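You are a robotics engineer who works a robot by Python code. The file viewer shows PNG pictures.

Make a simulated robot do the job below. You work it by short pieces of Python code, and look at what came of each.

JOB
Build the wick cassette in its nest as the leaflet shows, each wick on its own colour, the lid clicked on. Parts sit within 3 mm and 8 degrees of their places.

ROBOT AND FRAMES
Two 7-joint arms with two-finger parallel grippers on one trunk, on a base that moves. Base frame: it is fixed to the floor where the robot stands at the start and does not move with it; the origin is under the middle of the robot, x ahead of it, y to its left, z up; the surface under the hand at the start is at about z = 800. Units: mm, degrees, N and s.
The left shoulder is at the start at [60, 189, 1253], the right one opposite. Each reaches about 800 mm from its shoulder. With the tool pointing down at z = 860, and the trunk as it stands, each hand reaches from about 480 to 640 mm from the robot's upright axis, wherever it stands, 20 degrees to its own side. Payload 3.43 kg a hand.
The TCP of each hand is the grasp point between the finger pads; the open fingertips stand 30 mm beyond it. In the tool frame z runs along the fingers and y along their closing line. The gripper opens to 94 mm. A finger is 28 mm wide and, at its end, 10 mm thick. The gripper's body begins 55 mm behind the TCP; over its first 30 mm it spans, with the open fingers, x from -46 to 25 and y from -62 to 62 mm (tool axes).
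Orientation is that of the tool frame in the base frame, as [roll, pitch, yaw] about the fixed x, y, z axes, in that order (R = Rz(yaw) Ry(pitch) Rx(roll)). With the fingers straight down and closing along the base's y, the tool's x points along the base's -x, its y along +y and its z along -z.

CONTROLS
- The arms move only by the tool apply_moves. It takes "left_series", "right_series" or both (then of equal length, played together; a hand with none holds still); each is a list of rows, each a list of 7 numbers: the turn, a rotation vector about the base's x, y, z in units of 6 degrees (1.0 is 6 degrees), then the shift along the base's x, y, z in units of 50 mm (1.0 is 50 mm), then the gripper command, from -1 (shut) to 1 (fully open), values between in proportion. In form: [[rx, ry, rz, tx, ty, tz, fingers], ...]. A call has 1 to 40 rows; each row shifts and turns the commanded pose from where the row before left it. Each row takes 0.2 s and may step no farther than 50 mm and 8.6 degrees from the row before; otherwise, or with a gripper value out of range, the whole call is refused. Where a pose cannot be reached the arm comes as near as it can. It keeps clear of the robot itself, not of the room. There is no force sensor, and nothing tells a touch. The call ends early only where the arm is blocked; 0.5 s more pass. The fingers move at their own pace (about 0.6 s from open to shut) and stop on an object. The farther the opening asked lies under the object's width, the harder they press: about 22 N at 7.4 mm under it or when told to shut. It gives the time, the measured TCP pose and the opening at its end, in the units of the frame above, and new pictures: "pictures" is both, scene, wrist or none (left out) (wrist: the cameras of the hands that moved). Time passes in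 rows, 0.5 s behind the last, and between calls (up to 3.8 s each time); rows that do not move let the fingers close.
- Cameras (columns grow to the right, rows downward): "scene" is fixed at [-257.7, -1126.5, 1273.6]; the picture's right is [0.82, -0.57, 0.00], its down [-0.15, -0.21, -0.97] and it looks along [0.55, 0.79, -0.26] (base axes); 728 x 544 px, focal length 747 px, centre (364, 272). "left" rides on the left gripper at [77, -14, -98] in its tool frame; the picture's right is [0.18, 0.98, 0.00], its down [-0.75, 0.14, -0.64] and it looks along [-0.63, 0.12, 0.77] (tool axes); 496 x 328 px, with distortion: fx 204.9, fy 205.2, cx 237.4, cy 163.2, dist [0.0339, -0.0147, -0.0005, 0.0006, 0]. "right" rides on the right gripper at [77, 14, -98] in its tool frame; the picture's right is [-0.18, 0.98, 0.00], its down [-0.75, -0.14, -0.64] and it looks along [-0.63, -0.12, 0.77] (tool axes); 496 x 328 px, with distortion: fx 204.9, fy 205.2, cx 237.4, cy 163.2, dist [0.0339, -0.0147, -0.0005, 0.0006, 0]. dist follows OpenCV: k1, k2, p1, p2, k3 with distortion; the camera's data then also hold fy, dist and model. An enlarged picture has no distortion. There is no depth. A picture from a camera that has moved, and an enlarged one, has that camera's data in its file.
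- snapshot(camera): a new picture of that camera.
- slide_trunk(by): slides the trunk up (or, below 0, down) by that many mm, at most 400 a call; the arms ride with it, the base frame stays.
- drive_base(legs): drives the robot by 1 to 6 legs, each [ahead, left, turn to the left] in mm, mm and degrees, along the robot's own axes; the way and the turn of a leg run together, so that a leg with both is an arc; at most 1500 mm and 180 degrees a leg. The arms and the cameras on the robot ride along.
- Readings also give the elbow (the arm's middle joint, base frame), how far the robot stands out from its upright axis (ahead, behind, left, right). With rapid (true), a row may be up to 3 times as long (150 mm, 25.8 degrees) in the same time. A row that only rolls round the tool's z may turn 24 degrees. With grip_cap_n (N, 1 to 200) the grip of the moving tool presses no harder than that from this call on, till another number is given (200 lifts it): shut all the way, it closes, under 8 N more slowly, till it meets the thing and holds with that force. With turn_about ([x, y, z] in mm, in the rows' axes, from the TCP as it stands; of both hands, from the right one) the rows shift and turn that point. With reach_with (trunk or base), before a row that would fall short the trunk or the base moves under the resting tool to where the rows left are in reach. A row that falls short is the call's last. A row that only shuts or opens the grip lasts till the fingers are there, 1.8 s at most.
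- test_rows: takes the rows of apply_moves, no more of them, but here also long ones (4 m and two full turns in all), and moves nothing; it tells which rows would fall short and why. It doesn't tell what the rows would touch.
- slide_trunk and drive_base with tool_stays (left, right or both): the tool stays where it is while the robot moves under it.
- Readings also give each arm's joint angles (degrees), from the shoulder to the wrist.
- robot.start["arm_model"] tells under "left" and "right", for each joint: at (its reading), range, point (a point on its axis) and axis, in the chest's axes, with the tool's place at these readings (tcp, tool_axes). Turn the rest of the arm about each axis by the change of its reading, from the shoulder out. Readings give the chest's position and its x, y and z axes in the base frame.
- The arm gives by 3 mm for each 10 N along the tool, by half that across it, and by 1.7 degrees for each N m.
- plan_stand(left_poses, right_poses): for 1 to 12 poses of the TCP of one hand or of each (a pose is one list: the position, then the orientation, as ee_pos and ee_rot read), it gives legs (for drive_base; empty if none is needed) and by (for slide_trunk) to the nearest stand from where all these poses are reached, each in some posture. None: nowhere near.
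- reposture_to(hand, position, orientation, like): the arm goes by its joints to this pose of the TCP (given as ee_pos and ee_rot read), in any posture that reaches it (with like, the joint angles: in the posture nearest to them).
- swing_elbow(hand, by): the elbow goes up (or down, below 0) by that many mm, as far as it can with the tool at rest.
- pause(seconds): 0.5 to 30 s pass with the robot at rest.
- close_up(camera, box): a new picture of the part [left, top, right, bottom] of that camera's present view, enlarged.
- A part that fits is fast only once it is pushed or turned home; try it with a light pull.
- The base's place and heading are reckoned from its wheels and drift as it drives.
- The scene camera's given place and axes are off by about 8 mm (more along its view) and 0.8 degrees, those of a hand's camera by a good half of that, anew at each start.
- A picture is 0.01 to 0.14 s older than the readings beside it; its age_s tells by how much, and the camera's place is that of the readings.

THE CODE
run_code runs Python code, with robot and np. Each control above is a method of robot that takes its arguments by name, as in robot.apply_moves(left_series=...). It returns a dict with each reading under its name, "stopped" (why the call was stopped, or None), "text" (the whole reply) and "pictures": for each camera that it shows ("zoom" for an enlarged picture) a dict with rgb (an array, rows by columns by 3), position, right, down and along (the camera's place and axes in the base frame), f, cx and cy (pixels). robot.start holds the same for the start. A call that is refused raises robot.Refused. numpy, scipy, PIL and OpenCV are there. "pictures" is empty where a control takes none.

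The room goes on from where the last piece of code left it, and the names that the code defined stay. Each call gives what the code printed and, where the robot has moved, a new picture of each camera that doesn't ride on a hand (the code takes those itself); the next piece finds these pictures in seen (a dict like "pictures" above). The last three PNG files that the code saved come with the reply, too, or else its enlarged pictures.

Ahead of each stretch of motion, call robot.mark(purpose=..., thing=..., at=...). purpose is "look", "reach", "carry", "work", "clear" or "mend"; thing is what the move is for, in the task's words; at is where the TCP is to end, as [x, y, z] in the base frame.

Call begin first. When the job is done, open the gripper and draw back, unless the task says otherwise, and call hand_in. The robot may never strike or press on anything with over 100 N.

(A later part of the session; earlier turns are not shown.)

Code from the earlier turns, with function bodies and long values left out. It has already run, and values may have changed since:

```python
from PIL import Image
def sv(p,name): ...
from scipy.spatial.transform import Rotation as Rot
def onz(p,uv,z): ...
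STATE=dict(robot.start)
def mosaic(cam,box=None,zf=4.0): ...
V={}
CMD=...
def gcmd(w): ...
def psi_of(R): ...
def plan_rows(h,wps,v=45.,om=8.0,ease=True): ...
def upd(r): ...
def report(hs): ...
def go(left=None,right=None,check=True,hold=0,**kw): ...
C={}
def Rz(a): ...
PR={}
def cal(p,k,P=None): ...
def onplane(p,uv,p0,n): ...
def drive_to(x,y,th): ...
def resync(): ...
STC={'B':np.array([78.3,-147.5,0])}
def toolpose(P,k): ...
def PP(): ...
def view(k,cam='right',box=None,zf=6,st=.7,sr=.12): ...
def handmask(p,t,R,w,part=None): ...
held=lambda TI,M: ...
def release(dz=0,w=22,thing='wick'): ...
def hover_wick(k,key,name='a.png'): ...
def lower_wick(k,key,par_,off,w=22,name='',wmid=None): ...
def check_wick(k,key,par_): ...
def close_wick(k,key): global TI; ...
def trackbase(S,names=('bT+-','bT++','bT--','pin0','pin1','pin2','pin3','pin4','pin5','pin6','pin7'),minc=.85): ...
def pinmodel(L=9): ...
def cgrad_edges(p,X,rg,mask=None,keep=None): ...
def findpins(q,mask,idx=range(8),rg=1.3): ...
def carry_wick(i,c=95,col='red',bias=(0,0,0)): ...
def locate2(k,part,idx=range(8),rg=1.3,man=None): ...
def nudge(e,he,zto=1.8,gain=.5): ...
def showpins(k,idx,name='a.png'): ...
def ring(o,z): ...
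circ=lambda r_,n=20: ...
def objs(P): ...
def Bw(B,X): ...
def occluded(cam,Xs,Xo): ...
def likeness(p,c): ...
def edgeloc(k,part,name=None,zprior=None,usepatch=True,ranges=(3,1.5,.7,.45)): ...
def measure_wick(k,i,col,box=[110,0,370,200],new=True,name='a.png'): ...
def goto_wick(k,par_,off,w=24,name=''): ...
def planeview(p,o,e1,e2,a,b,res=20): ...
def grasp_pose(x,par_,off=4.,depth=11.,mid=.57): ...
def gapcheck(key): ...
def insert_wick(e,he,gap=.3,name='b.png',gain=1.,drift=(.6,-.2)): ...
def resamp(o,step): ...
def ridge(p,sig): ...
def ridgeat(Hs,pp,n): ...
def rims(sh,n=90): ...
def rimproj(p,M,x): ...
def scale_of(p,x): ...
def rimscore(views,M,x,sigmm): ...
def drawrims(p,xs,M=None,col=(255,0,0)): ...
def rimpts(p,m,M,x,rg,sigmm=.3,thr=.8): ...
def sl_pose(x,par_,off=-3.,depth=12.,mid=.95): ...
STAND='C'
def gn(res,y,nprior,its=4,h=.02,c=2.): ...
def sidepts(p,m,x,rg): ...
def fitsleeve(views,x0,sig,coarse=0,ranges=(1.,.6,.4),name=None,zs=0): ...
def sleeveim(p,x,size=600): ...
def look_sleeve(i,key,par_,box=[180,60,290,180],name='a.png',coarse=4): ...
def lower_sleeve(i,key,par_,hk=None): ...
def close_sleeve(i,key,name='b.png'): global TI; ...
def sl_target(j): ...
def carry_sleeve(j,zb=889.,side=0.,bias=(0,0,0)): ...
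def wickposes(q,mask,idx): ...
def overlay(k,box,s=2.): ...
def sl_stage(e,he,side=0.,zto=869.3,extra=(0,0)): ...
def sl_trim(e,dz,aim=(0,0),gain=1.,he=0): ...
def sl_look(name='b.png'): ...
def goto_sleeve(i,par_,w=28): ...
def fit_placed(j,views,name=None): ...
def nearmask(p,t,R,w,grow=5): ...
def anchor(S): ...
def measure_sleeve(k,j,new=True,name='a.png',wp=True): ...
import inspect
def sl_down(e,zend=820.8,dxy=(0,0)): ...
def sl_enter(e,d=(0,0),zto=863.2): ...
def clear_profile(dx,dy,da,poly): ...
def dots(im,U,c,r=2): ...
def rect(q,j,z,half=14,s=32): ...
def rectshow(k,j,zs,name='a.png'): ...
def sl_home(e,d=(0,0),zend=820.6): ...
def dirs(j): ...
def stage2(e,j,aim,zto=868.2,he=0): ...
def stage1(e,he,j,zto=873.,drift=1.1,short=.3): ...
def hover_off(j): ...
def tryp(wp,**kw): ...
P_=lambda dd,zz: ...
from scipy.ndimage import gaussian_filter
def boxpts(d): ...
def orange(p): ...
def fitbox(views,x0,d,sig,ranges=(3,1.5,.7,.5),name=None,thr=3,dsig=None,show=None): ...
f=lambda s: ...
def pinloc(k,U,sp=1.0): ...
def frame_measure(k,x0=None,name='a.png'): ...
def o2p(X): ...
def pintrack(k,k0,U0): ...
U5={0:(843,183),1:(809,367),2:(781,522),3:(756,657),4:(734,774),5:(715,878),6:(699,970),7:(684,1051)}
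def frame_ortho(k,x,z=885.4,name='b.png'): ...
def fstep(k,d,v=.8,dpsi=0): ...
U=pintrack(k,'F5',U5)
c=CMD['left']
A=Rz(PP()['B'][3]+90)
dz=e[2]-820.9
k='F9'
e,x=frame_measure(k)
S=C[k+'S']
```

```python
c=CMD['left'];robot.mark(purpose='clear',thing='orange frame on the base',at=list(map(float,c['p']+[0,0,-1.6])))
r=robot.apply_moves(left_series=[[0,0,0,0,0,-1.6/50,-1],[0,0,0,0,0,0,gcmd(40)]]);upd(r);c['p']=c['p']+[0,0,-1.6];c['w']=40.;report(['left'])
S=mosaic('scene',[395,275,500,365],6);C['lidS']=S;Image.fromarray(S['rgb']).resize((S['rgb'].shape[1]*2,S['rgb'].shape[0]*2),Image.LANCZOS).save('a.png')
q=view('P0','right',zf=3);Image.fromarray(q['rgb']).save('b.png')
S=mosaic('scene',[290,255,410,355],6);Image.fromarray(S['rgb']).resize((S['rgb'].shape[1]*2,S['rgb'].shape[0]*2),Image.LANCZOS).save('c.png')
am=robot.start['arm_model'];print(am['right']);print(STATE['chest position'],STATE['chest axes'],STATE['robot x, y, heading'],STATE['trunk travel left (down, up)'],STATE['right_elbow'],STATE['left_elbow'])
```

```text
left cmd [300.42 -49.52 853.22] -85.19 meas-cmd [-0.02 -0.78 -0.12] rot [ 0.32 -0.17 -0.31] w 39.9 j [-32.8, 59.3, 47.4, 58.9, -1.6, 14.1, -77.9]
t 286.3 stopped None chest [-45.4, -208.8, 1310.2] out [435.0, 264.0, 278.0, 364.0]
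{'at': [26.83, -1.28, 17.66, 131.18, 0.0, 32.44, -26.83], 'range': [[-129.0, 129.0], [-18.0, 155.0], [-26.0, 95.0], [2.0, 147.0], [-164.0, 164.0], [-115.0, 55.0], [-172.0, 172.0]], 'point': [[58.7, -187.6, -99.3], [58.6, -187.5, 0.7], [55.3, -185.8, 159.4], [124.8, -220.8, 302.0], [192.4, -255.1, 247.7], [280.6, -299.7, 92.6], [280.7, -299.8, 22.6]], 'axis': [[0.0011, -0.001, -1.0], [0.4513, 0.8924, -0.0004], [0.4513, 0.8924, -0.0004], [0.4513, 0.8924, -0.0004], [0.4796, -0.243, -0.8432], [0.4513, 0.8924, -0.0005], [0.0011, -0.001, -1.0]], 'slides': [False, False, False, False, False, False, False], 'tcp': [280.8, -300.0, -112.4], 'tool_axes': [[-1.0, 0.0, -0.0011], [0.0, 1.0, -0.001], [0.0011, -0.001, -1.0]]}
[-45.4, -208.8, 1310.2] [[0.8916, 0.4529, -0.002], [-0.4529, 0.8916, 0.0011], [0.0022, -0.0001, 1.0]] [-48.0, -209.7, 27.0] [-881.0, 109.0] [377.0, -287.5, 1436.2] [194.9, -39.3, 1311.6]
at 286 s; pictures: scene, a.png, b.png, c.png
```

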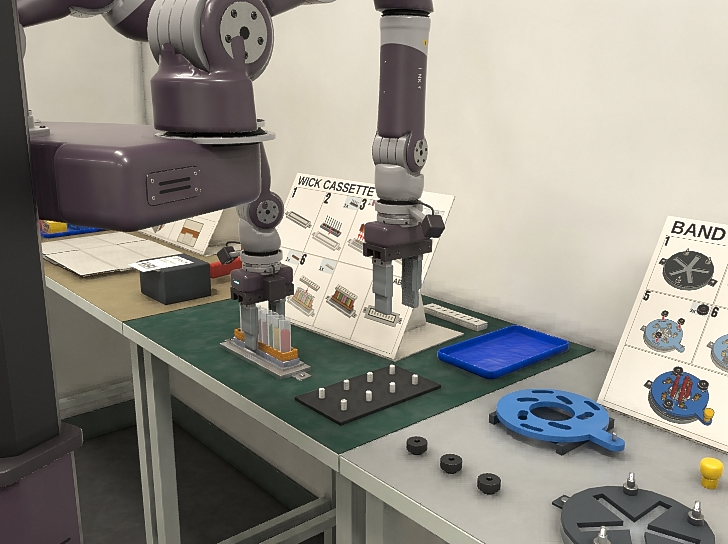

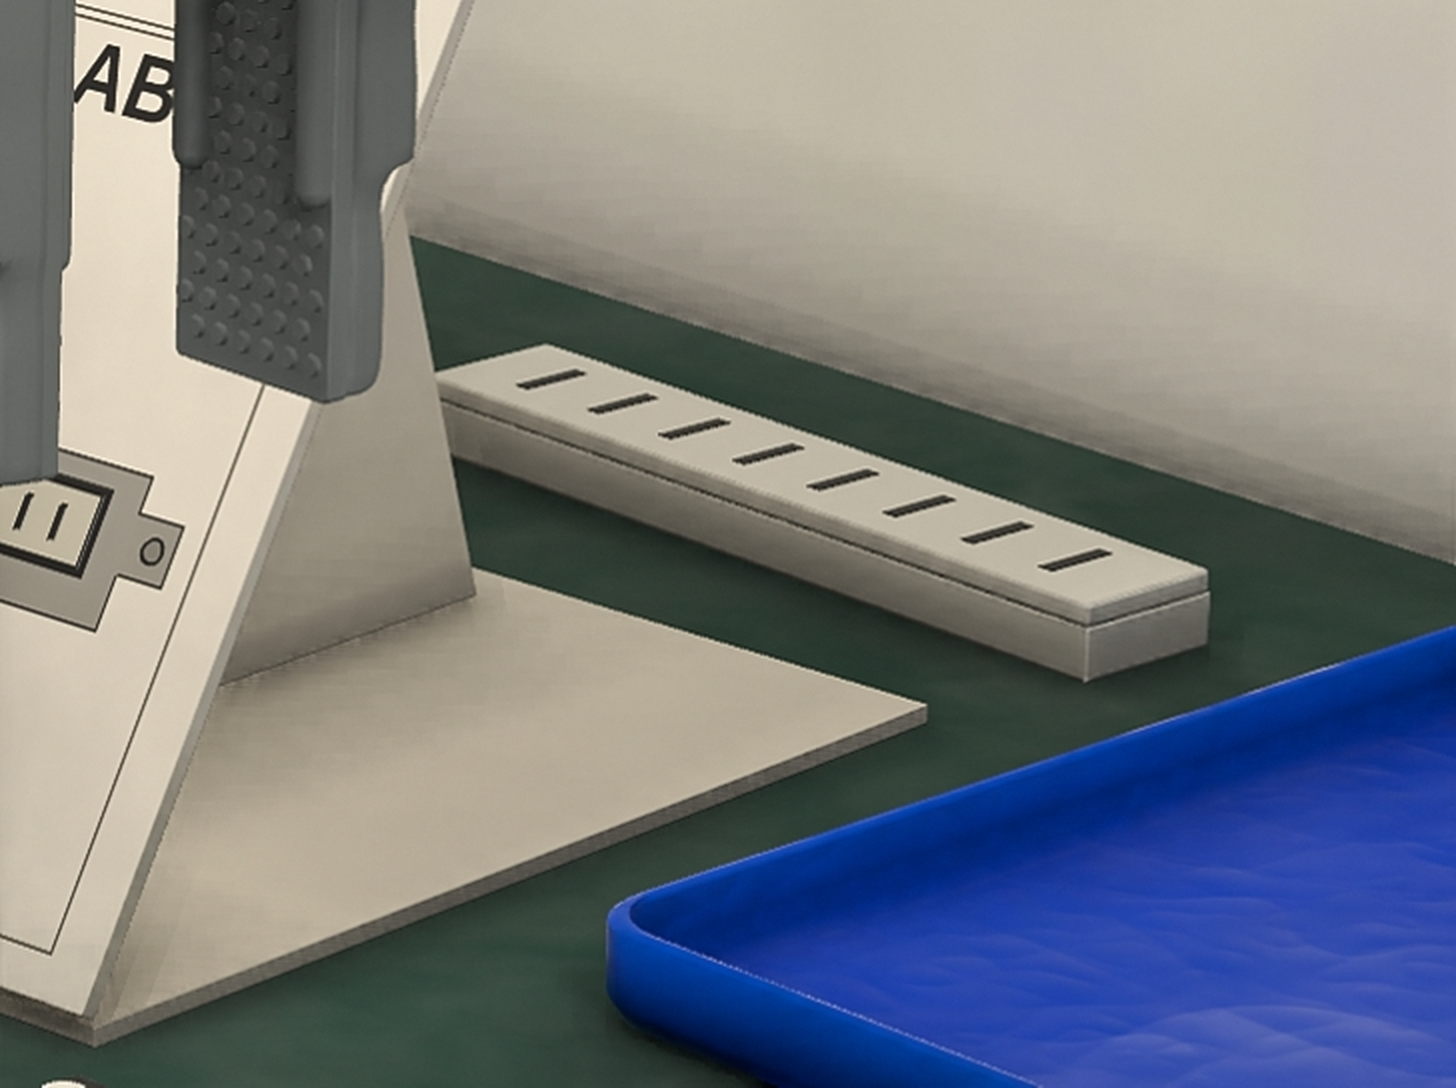

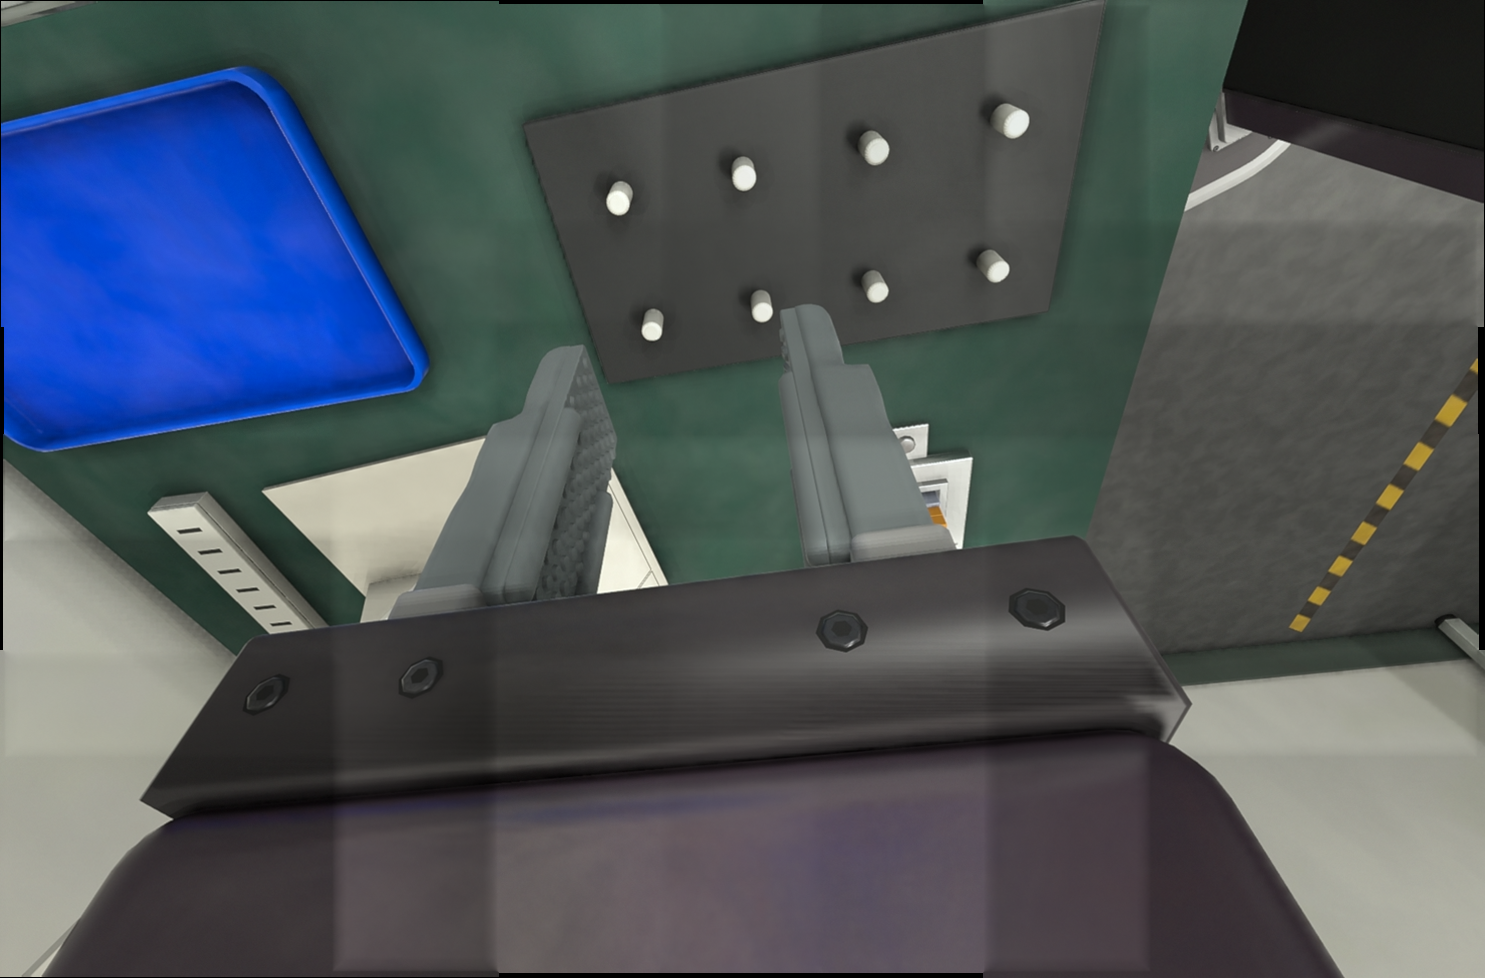

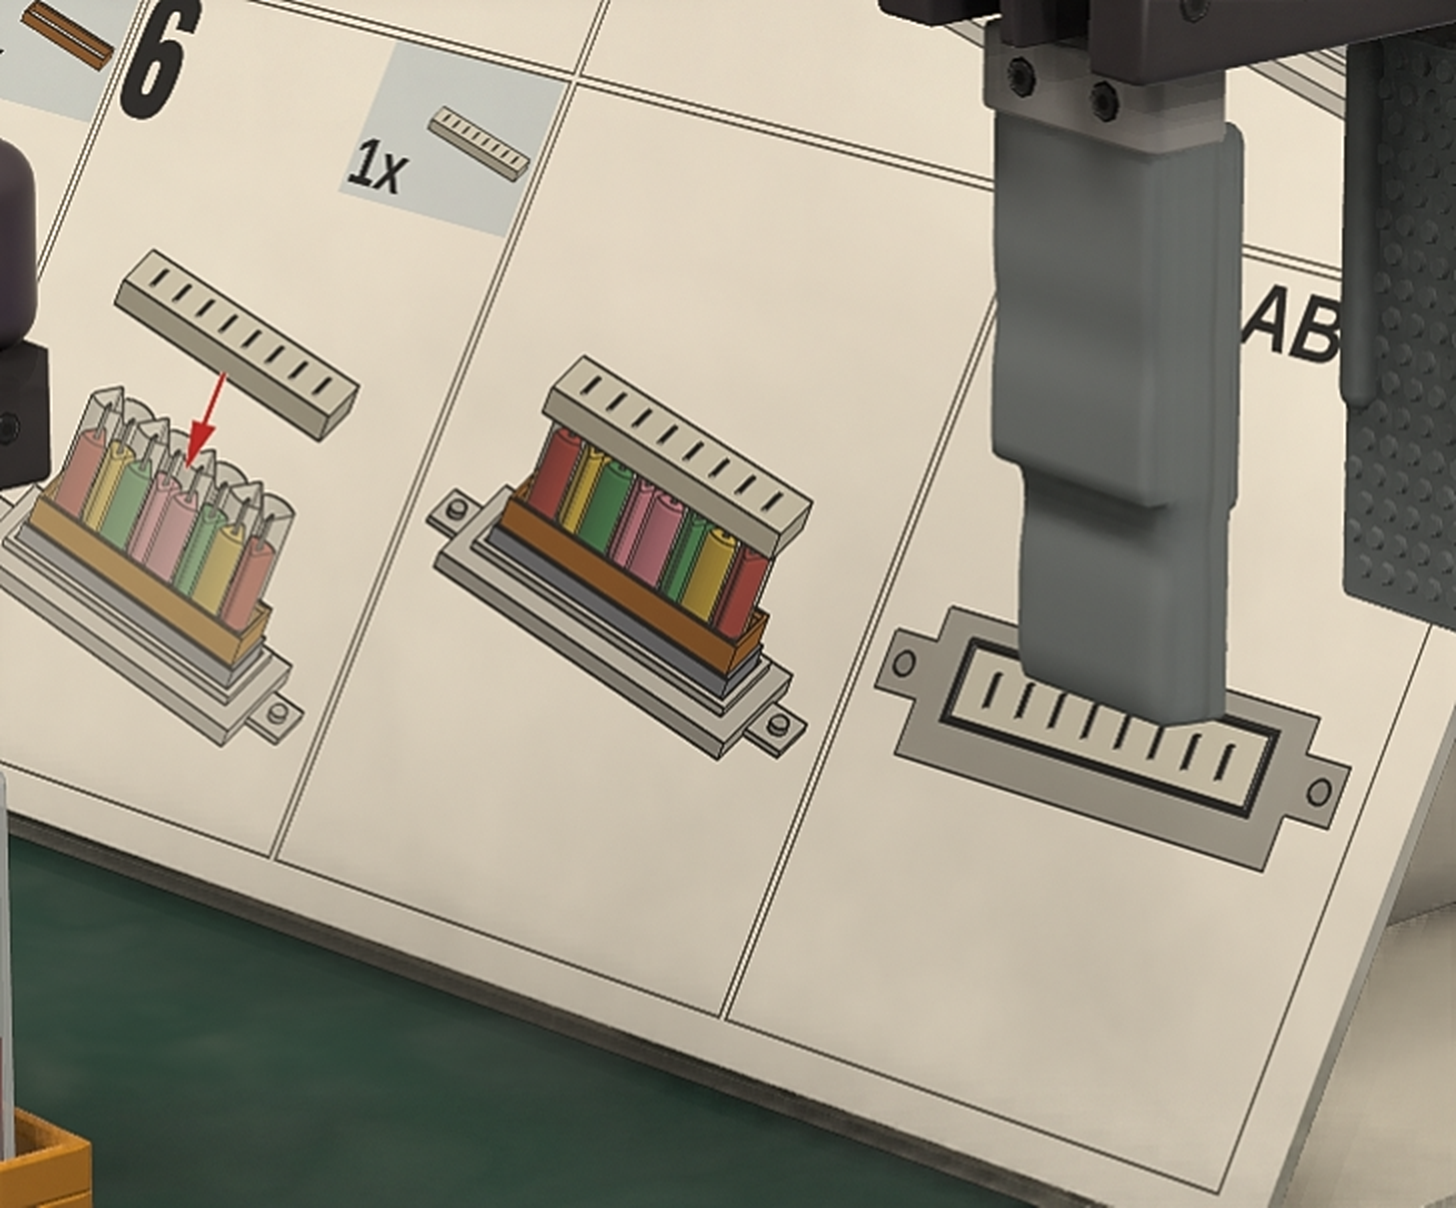

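```python
q=view('P1','right',box=[20,140,150,230],zf=6);qs=cal(C['lidS'],'S');t,R=toolpose(PP(),'P1');w=V['P1']['w']
def white(p):
    a=p['rgb'].astype(float)+6;return gaussian_filter(100*np.log(a[...,0])*.6+100*np.log(a[...,0]/a[...,1]),.7)
ms=np.zeros(qs['rgb'].shape[:2],np.uint8);ms[:, :236]=1
x=fitbox([(q,handmask(q,t,R,w),white(q)),(qs,ms,white(qs))],[697,-84,815,95,0,0],[75.4,15,14],[8,8,3,3,.01,.01],dsig=[3,2,3],ranges=(6,4,2.5,1.5,1,.7),name='a.png')
print('bottom',x[2]-x[8]);XL=x.copy()
Image.fromarray(q['rgb']).save('b.png')
```

```text
box [703.34 -78.98 811.08  93.1   -0.     0.    78.8   14.36  12.46] n [157, 159] med 0.04
bottom 798.6184556199879
at 286 s; pictures: a.png, b.png
```

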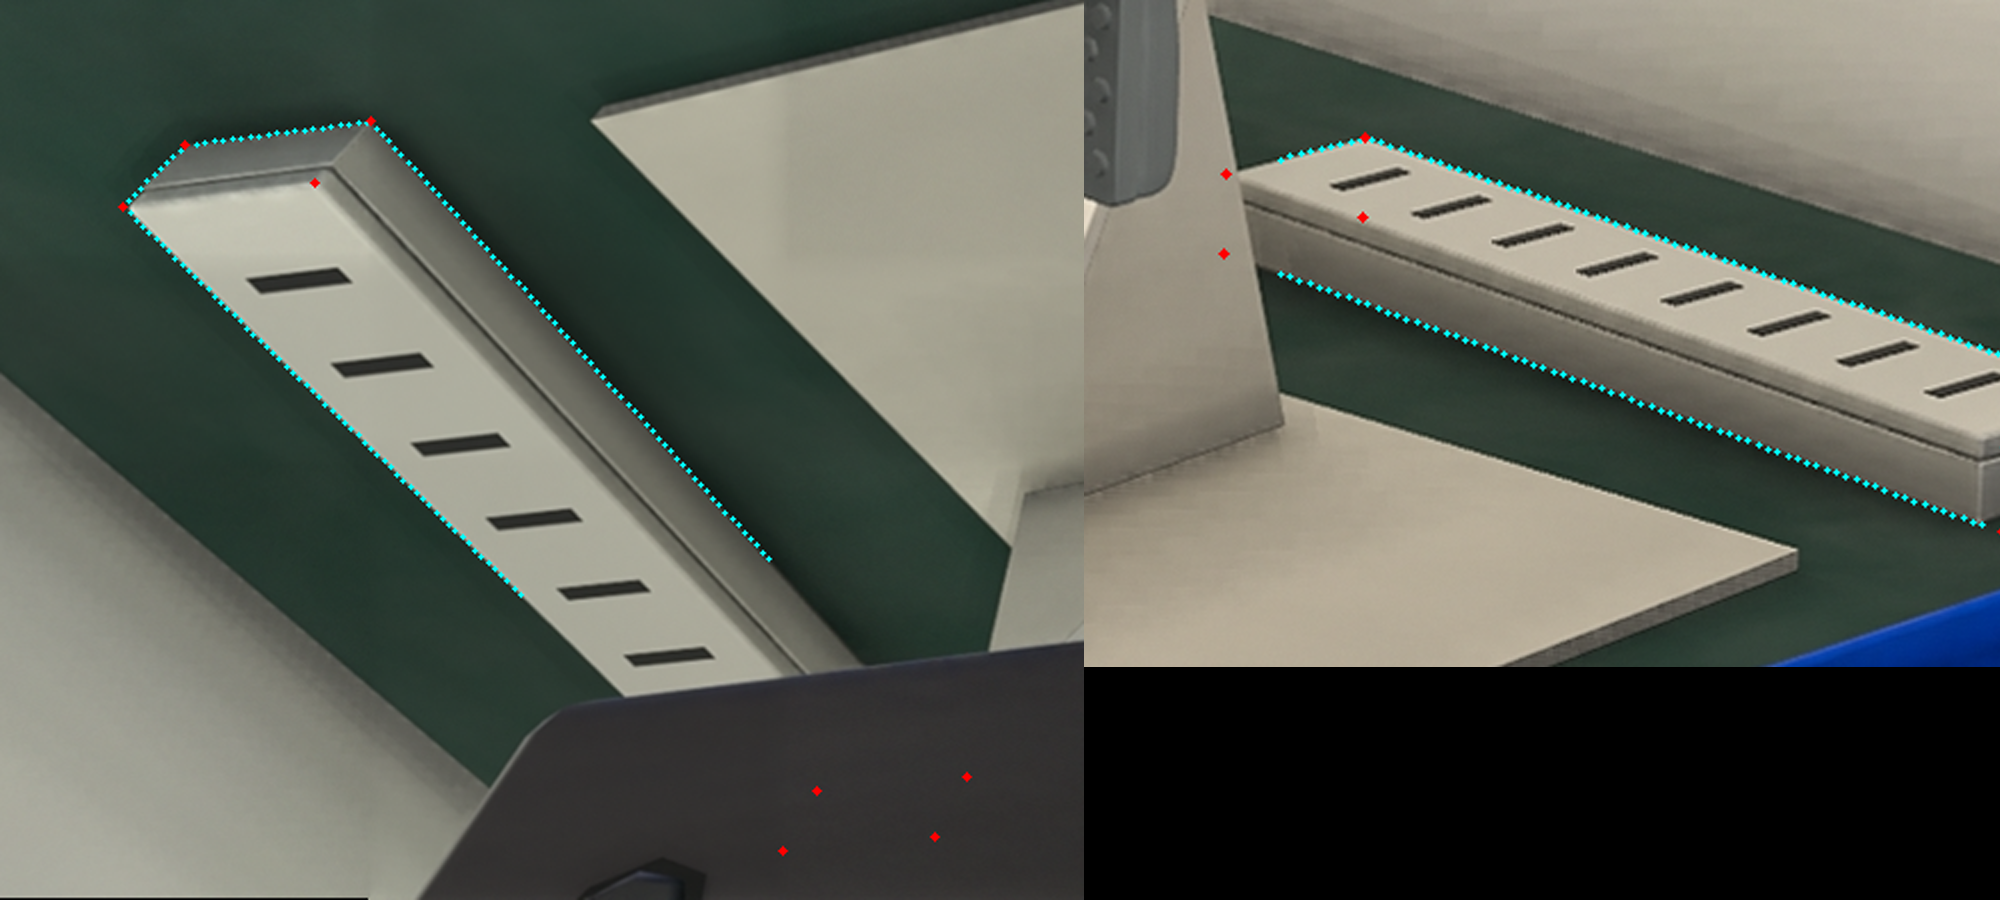

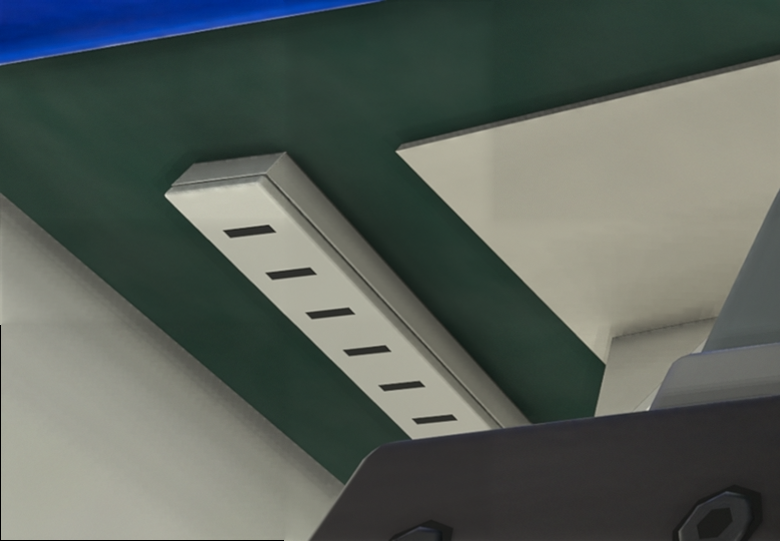

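```python
Us=np.array([(249,231),(291.5,274),(330.5,314),(367,351),(402,386),(435,419)])
for z in (811,813.5,816):
    X=np.array([onz(q,u,z) for u in Us]);d=X[-1]-X[0];print(z,X[0],np.linalg.norm(d)/5,np.degrees(np.arctan2(d[1],d[0])),'centre',X[0]+d/5*3.5)
for nm,u,z in (('b+-',(195,164),801),('b--',(286,152),801),('t+-',(164,195),813.5),('t--',(261,181),813.5),('plate',(397,151),804),('foot',(610,337),804)): print(nm,onz(q,u,z))
Us2=np.array([(551,380),(623,404),(694,428),(768,454),(842,479),(920,506),(997,533),(1075,560)])/2
X=np.array([onz(qs,u,813.5) for u in Us2]);d=X[0]-X[-1];print(X[-1],np.linalg.norm(d)/7,np.degrees(np.arctan2(d[1],d[0])),X.mean(0))
Sall=mosaic('scene',[240,165,470,370],4);qa=cal(Sall,'S');Image.fromarray(Sall['rgb']).resize((Sall['rgb'].shape[1]*2,Sall['rgb'].shape[0]*2)).save('a.png')
print([k for k in PR if not k.endswith('_t') and not k.endswith('_r')])
# kinematics
def fk(h,qd,chest=None):
    m=robot.start['arm_model'][h];Rr=np.eye(3);tt=np.zeros(3);pts=[];axs=[]
    for p_,a_,q0,qq in zip(m['point'],m['axis'],m['at'],qd):
        p_=np.array(p_);a_=np.array(a_)/np.linalg.norm(a_);pts.append(Rr@p_+tt);axs.append(Rr@a_)
        Rj=Rot.from_rotvec(a_*(qq-q0),degrees=True).as_matrix();tt=Rr@(p_-Rj@p_)+tt;Rr=Rr@Rj
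    cp,cA=chest if chest else (np.array(STATE['chest position']),np.array(STATE['chest axes']).T)
    return (np.array(pts+[Rr@np.array(m['tcp'])+tt]))@cA.T+cp,cA@Rr@np.array(m['tool_axes']).T
for h in('right','left'):
    pts,Rt=fk(h,STATE[h+'_joint angles']);print(h,np.round(pts).tolist(),STATE[h+'_ee_pos'],STATE[h+'_elbow'],psi_of(Rt))
```

```text
811 [ 707.42 -141.03  811.  ] 17.321806391741823 93.15329847015143 centre [704.09 -80.5  811.  ]
813.5 [ 704.23 -143.19  813.5 ] 17.147586999355408 93.15329847015141 centre [700.93 -83.27 813.5 ]
816 [ 701.04 -145.36  816.  ] 16.973367606968985 93.15329847015154 centre [697.78 -86.04 816.  ]
b+- [ 718.24 -158.39  801.  ]
b-- [ 690.41 -160.02  801.  ]
t+- [ 718.22 -158.3   813.5 ]
t-- [ 688.97 -160.49  813.5 ]
plate [ 656.75 -159.61  804.  ]
foot [634.42 -80.06 804.  ]
[ 701.97 -141.5   813.5 ] 17.086754602309615 93.31139967101741 [698.71 -81.66 813.5 ]
['z0', 'b', 'bd', 'pin', 'f', 'fd', 'n', 'pd', 'rd', 'sd', 'k', 'kd', 'wz', 'Wg1', 'Wg2', 'Wy1', 'Wy2', 'Wp1', 'Wp2', 'Wr1', 'Wr2', 'Lc+', 'Lc-', 'Lx56', 'Lx78', 'Lb56', 'Lb67', 'Lb78', 'h', 'ht', 'B', 'fi']
right [[92.0, -349.0, 1211.0], [92.0, -349.0, 1311.0], [223.0, -322.0, 1396.0], [377.0, -289.0, 1436.0], [407.0, -282.0, 1348.0], [401.0, -284.0, 1165.0], [400.0, -283.0, 1095.0], [400.0, -283.0, 960.0]] [402.1, -282.8, 959.0] [377.0, -287.5, 1436.2] 94.92686963136795
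left [[-79.0, -13.0, 1211.0], [-79.0, -13.0, 1311.0], [57.0, -27.0, 1391.0], [198.0, -41.0, 1313.0], [253.0, -47.0, 1237.0], [298.0, -52.0, 1059.0], [298.0, -51.0, 989.0], [299.0, -50.0, 854.0]] [300.4, -50.3, 853.1] [194.9, -39.3, 1311.6] -85.32300742785468
at 286 s; pictures: a.png
```

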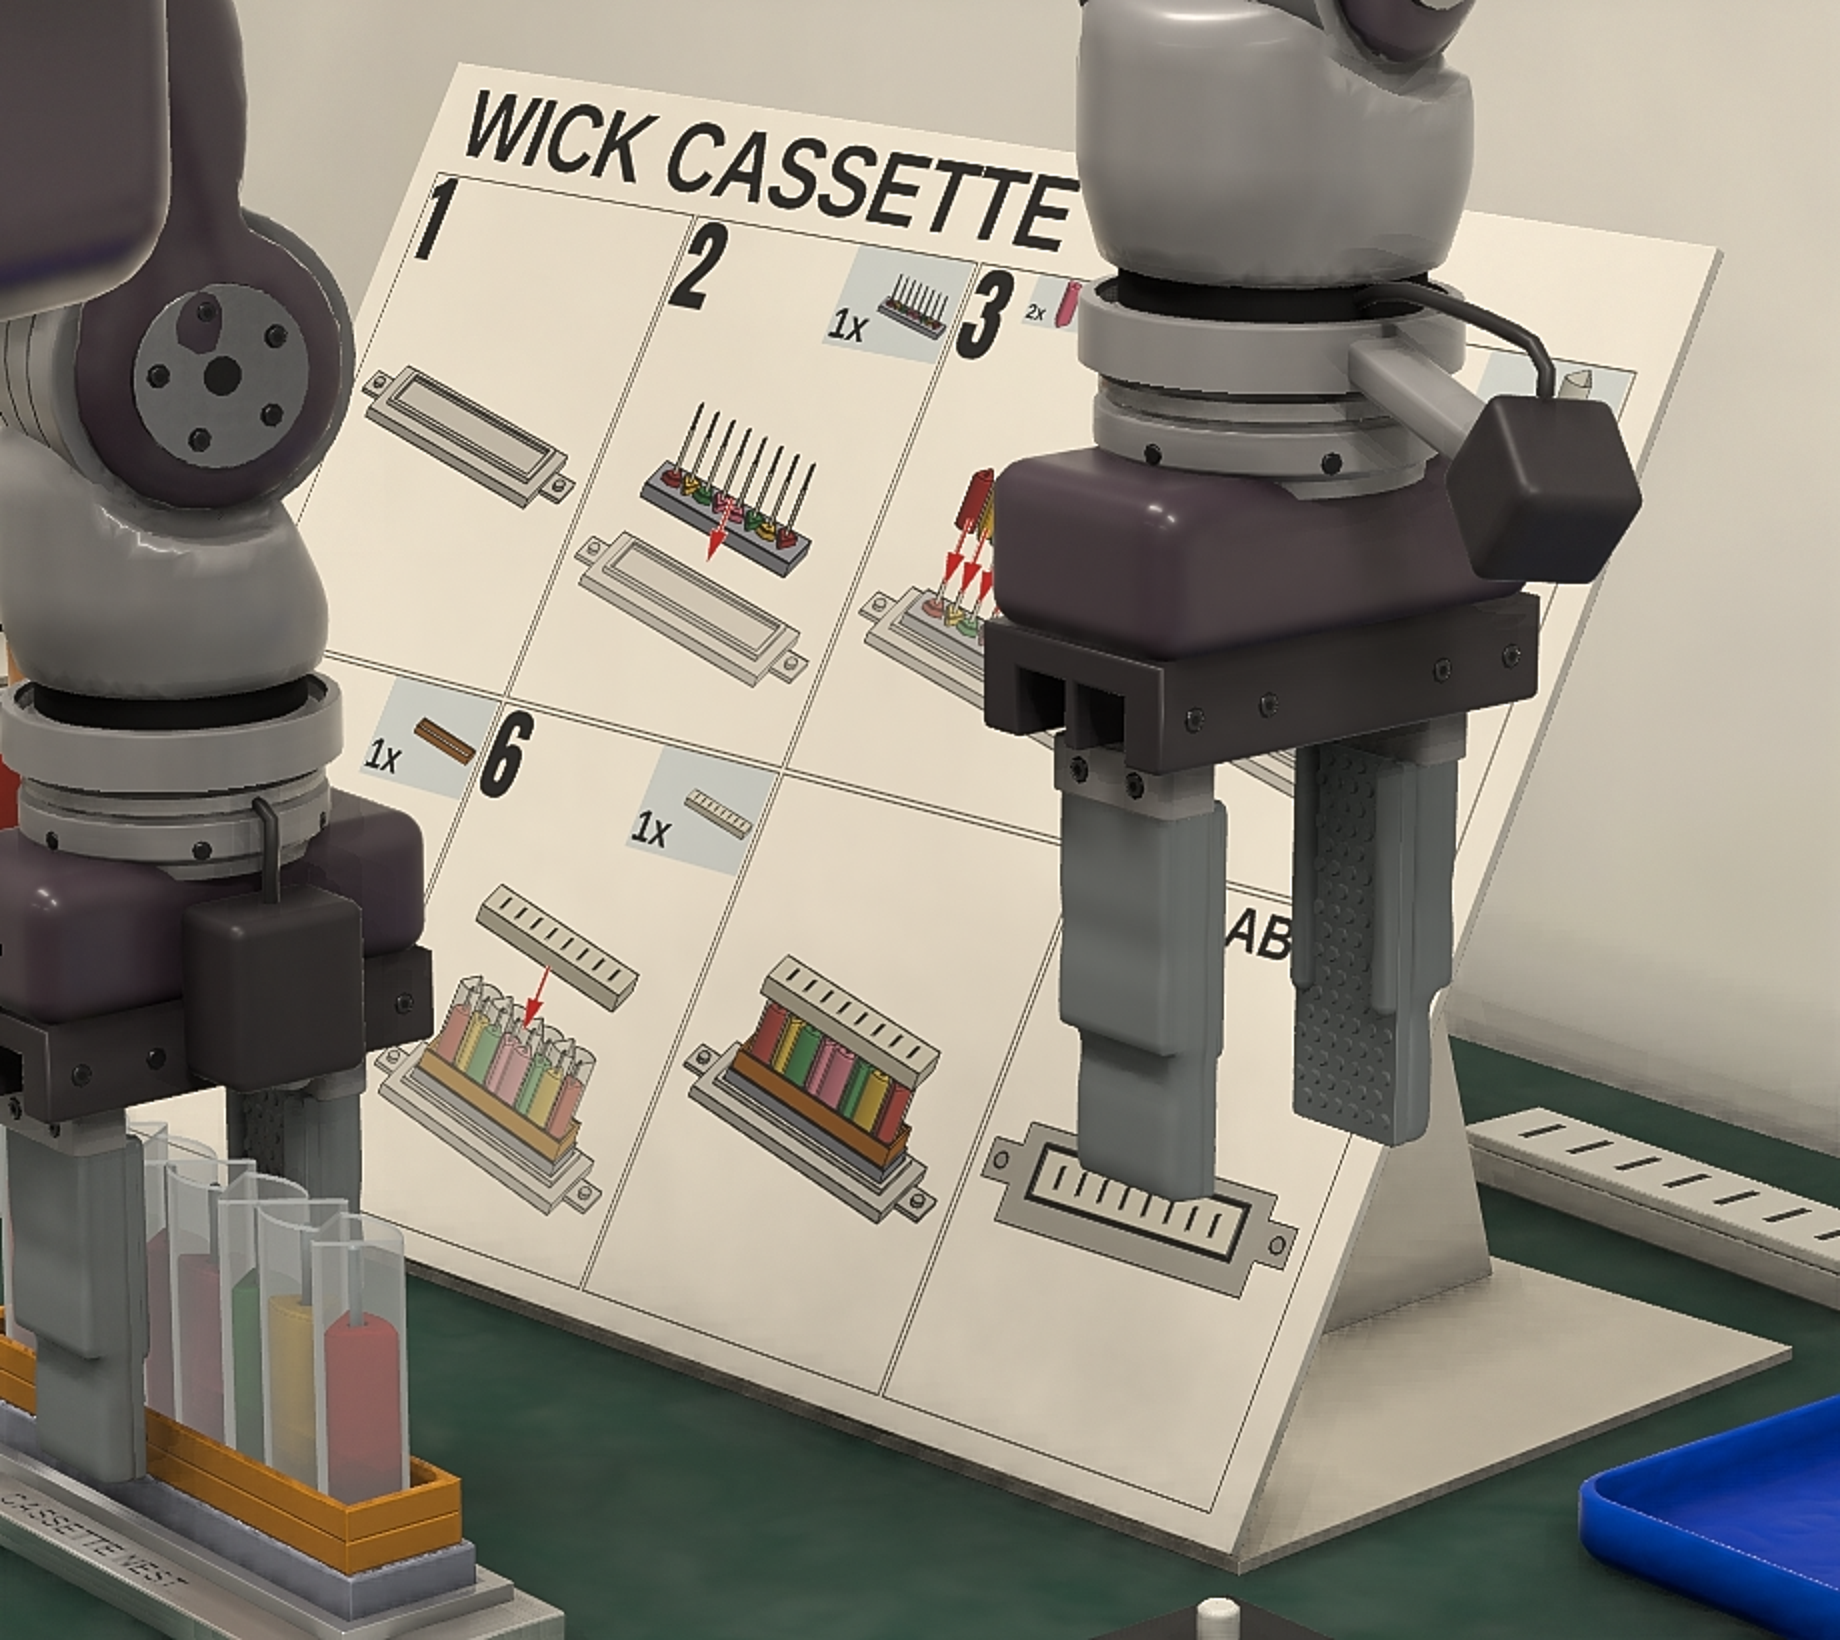

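```python
P=PP();Lp,Lm=np.array(P['Lc+']),np.array(P['Lc-']);print(Lp,Lm)
ed=np.r_[(Lp-Lm)[:2],0];ed/=np.linalg.norm(ed);nL=np.array([ed[1],-ed[0],0])
print('bottom corner',onz(qa,np.array([1238,1555])/2,804))
TR=onplane(qa,np.array([1720,249])/2,np.r_[Lm[:2],804],ed);TL=onplane(qa,np.array([459,63])/2,np.r_[Lp[:2],804],ed);print(TR,TL,nL)
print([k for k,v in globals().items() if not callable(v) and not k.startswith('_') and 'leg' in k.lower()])
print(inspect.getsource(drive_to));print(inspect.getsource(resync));print(STC,{k:P[k] for k in P if k.startswith('st')})
S=mosaic('scene',[0,300,480,544],3);qg=cal(S,'S');Image.fromarray(np.clip((S['rgb']/255.)**.6*255,0,255).astype(np.uint8)).save('a.png')
print(robot.plan_stand(right_poses=[[699.5,-83.5,834,180,0,-86.8],[699.5,-83.5,900,180,0,-86.8]])['text'])
```

```text
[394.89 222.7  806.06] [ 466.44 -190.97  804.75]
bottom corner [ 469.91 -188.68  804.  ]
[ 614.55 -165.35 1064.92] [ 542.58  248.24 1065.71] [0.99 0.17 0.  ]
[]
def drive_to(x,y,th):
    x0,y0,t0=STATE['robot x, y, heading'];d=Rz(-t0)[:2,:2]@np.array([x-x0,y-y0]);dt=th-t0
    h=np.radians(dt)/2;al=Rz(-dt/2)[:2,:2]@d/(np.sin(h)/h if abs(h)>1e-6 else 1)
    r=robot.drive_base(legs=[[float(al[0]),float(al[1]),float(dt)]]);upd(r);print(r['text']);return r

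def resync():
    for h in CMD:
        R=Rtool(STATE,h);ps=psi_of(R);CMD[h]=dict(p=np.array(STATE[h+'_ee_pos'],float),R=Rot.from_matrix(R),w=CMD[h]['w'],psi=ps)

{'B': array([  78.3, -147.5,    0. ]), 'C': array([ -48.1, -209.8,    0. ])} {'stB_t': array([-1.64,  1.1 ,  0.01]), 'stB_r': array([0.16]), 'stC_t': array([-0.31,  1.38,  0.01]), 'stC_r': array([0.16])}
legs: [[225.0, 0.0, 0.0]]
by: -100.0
at 286 s; pictures: scene, a.png
```

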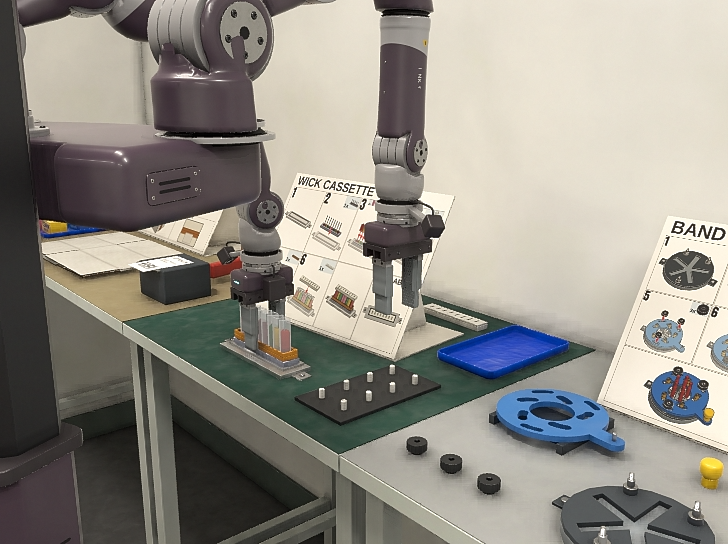

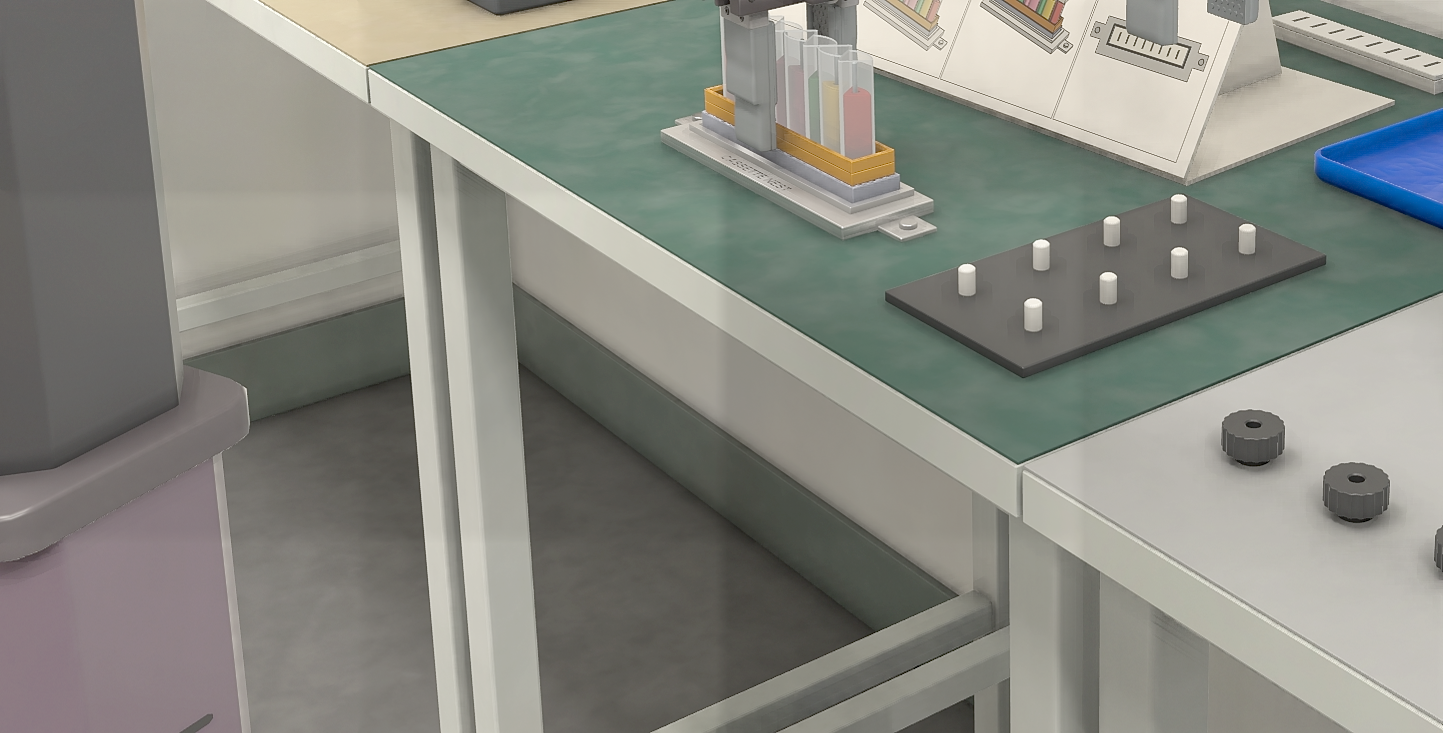

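```python
print(CMD, STAND if 'STAND' in globals() else None)
print({k:(v if not isinstance(v,dict) else '...') for k,v in STATE.items() if k not in ('text','pictures')})
p=robot.snapshot(camera='scene')
sv(p['pictures']['scene']['rgb'],'s.png') if False else None
from PIL import Image
Image.fromarray(p['pictures']['scene']['rgb']).save('s.png')
```

```text
{'left': {'p': array([300.42, -49.52, 853.22]), 'R': Rotation.from_matrix(array([[-0.08,  1.  ,  0.  ],
                            [ 1.  ,  0.08,  0.  ],
                            [ 0.  ,  0.  , -1.  ]])), 'w': 40.0, 'psi': -85.18801649644742}, 'right': {'p': array([ 400., -280.,  960.]), 'R': Rotation.from_matrix(array([[ 0.09, -1.  , -0.  ],
                            [-1.  , -0.09, -0.  ],
                            [ 0.  ,  0.  , -1.  ]])), 'w': 44.0, 'psi': 95.0}} C
{'stopped': None, 'time_s': 286.3, 'left_ee_pos': [300.4, -50.3, 853.1], 'left_ee_rot': [179.8, -0.3, 94.5], 'left_gripper_width': 39.9, 'left_joint angles': [-32.8, 59.3, 47.4, 58.9, -1.6, 14.1, -77.9], 'left_elbow': [194.9, -39.3, 1311.6], 'right_ee_pos': [402.1, -282.8, 959.0], 'right_ee_rot': [179.9, 0.4, -85.2], 'right_gripper_width': 43.8, 'right_joint angles': [14.9, 57.4, 5.9, 118.8, -7.4, -2.1, -75.5], 'right_elbow': [377.0, -287.5, 1436.2], 'trunk travel left (down, up)': [-881.0, 109.0], 'robot x, y, heading': [-48.0, -209.7, 27.0], 'stands out': [435.0, 264.0, 278.0, 364.0], 'chest position': [-45.4, -208.8, 1310.2], 'chest axes': [[0.8916, 0.4529, -0.002], [-0.4529, 0.8916, 0.0011], [0.0022, -0.0001, 1.0]], 'arm_model': '...', "left joints allow a turn about the tool's z of": [90.0, -250.0], "right joints allow a turn about the tool's z of": [250.0, -250.0]}
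at 286 s; pictures: s.png
```

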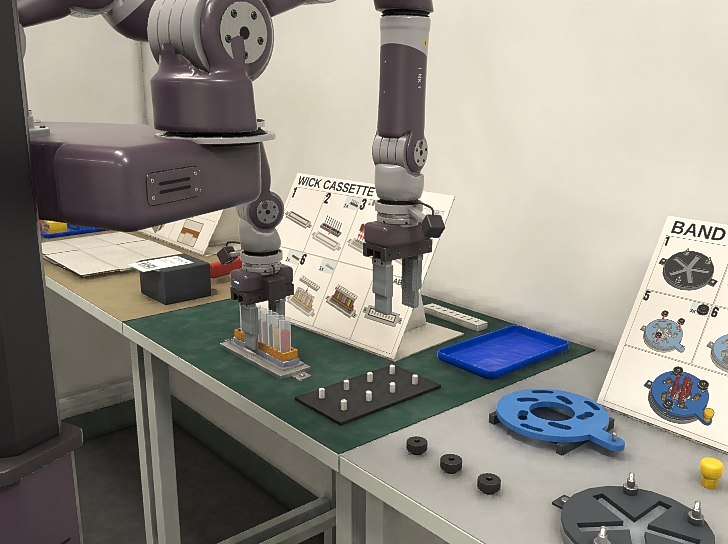

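```python
a=robot.close_up(camera='scene',box=[390,270,510,360])['pictures']['zoom'];Image.fromarray(a['rgb']).save('a.png')
b=robot.close_up(camera='scene',box=[260,160,470,370])['pictures']['zoom'];Image.fromarray(b['rgb']).save('b.png')
c=robot.close_up(camera='scene',box=[205,285,326,390])['pictures']['zoom'];Image.fromarray(c['rgb']).save('c.png')
```

```text
at 286 s; pictures: a.png, b.png, c.png
```

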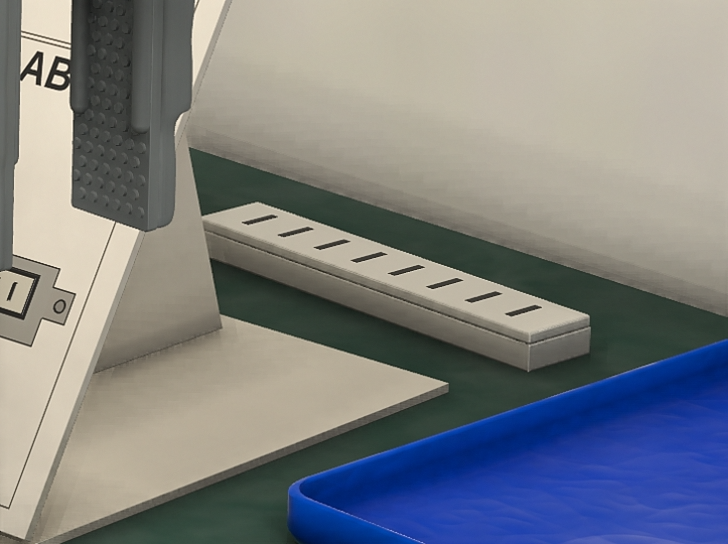

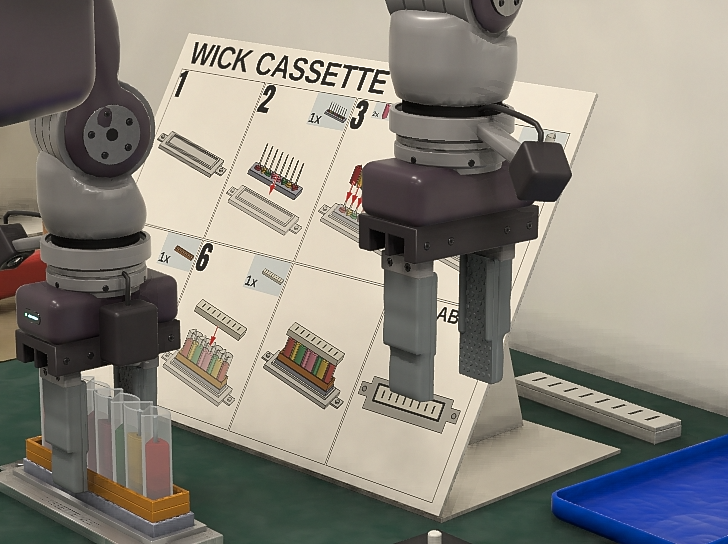

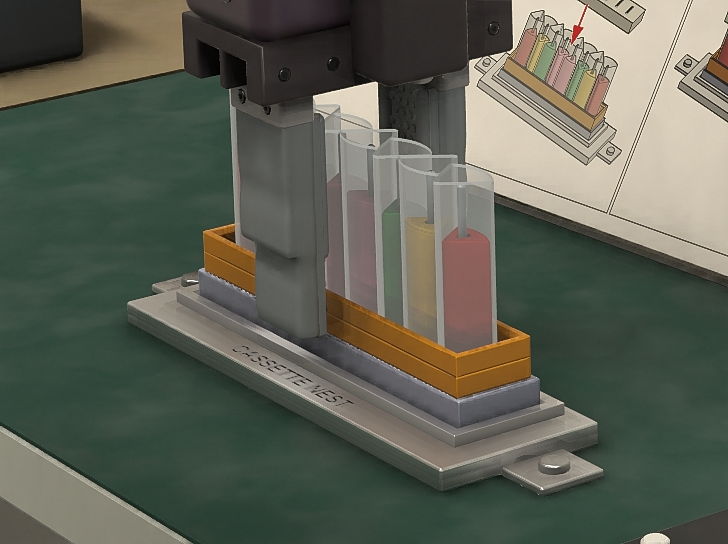

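```python
pl=CMD['left']['p'].copy()
Lw=[(pl+[0,0,20],CMD['left']['psi'],40,20),(pl+[0,0,85],CMD['left']['psi'],40,35),(pl+[-20,30,140],CMD['left']['psi'],55),((170,129,1095),-85,80)]
Rw_=[((450,-361,960),95,48,14)]
lr,_=plan_rows('left',Lw);rr,_=plan_rows('right',Rw_)
print(len(lr),len(rr))
n=max(len(lr),len(rr))
pad=lambda a:a+[[0,0,0,0,0,0,a[-1][6]]]*(n-len(a))
print(robot.test_rows(left_series=pad(lr),right_series=pad(rr))['text'])
print(np.cumsum(np.array(lr)[:,3:6],0)*50)
print({k:PR[k] for k in PR if k.startswith('st')},STC)
```

```text
11 8
right hand would fall short: row 6, 8 (row 6: joint 5 at its end (1 is at the shoulder); short by 14.0 mm and 0.0 degrees; another posture of the arm reaches the last pose; with reach_with the robot looks for a place from which the rows are in reach)
[[   0.      0.      9.01]
 [   0.      0.     32.31]
 [   0.      0.     63.86]
 [  -4.07    6.1    96.18]
 [ -16.4    24.6   130.1 ]
 [ -35.01   50.19  153.84]
 [ -56.21   78.71  173.38]
 [ -77.41  107.23  192.92]
 [ -98.61  135.75  212.47]
 [-119.82  164.27  232.01]
 [-130.42  178.52  241.78]]
{'stB_t': [array([-1.64,  1.1 ,  0.01]), array([0., 0., 0.]), array([15. , 15. ,  0.3])], 'stB_r': [array([0.16]), array([0.]), array([1.5])], 'stC_t': [array([-0.31,  1.38,  0.01]), array([0., 0., 0.]), array([15. , 15. ,  0.3])], 'stC_r': [array([0.16]), array([0.]), array([1.5])]} {'B': array([  78.3, -147.5,    0. ]), 'C': array([ -48.1, -209.8,    0. ])}
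at 286 s; pictures: scene
```

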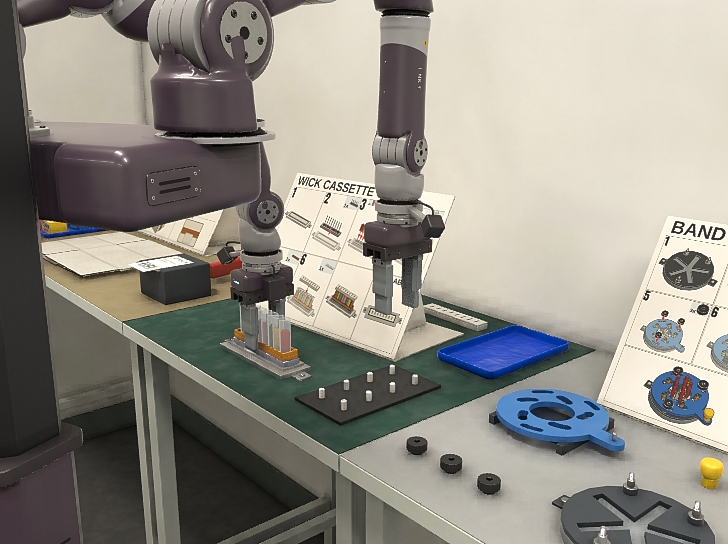

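```python
def tr(h,wps,**kw):
    rows,_=plan_rows(h,wps,**kw);t=robot.test_rows(**{h+'_series':rows});return len(rows),t['text']
for tgt in [(450,-361,960),(450,-361,945),(450,-361,975),(460,-361,960),(470,-365,960)]:
    for v in (14,25,45):
        n,t=tr('right',[(tgt,95,48,v)]);print(tgt,v,n,t[:120])
print(robot.start['arm_model']['right'])
```

```text
(450, -361, 960) 14 8 right hand would fall short: row 6, 8 (row 6: joint 5 at its end (1 is at the shoulder); short by 14.0 mm and 0.0 degree
(450, -361, 960) 25 5 right hand would fall short: row 4 (row 4: joint 5 at its end (1 is at the shoulder); short by 24.0 mm and 0.0 degrees; 
(450, -361, 960) 45 4 right hand would fall short: row 3, 4 (row 3: joint 5 at its end (1 is at the shoulder); short by 20.0 mm and 0.0 degree
(450, -361, 945) 14 8 right hand would fall short: row 5, 8 (row 5: the arm can't take that pose from this posture; short by 14.0 mm and 0.0 d
(450, -361, 945) 25 5 right hand would fall short: row 4 (row 4: the arm can't take that pose from this posture; short by 25.0 mm and 1.0 degr
(450, -361, 945) 45 4 right hand would fall short: row 3 (row 3: the arm can't take that pose from this posture; short by 33.0 mm and 0.0 degr
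(450, -361, 975) 14 8 right hand would fall short: row 4, 6, 7 (row 4: the arm can't take that pose from this posture; short by 14.0 mm and 0.
(450, -361, 975) 25 5 every row is in reach
(450, -361, 975) 45 4 every row is in reach
(460, -361, 960) 14 9 right hand would fall short: row 4 (row 4: the arm can't take that pose from this posture; short by 13.0 mm and 0.0 degr
(460, -361, 960) 25 6 right hand would fall short: row 4, 5 (row 4: joint 5 at its end (1 is at the shoulder); short by 19.0 mm and 0.0 degree
(460, -361, 960) 45 4 every row is in reach
(470, -365, 960) 14 9 right hand would fall short: row 4, 6, 7, 8 (row 4: the arm can't take that pose from this posture; short by 15.0 mm and
(470, -365, 960) 25 6 every row is in reach
(470, -365, 960) 45 4 right hand would fall short: row 2, 3, 4 (row 2: joint 5 at its end (1 is at the shoulder); short by 8.0 mm and 0.0 degr
{'at': [26.83, -1.28, 17.66, 131.18, 0.0, 32.44, -26.83], 'range': [[-129.0, 129.0], [-18.0, 155.0], [-26.0, 95.0], [2.0, 147.0], [-164.0, 164.0], [-115.0, 55.0], [-172.0, 172.0]], 'point': [[58.7, -187.6, -99.3], [58.6, -187.5, 0.7], [55.3, -185.8, 159.4], [124.8, -220.8, 302.0], [192.4, -255.1, 247.7], [280.6, -299.7, 92.6], [280.7, -299.8, 22.6]], 'axis': [[0.0011, -0.001, -1.0], [0.4513, 0.8924, -0.0004], [0.4513, 0.8924, -0.0004], [0.4513, 0.8924, -0.0004], [0.4796, -0.243, -0.8432], [0.4513, 0.8924, -0.0005], [0.0011, -0.001, -1.0]], 'slides': [False, False, False, False, False, False, False], 'tcp': [280.8, -300.0, -112.4], 'tool_axes': [[-1.0, 0.0, -0.0011], [0.0, 1.0, -0.001], [0.0011, -0.001, -1.0]]}
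at 286 s; pictures: scene
```

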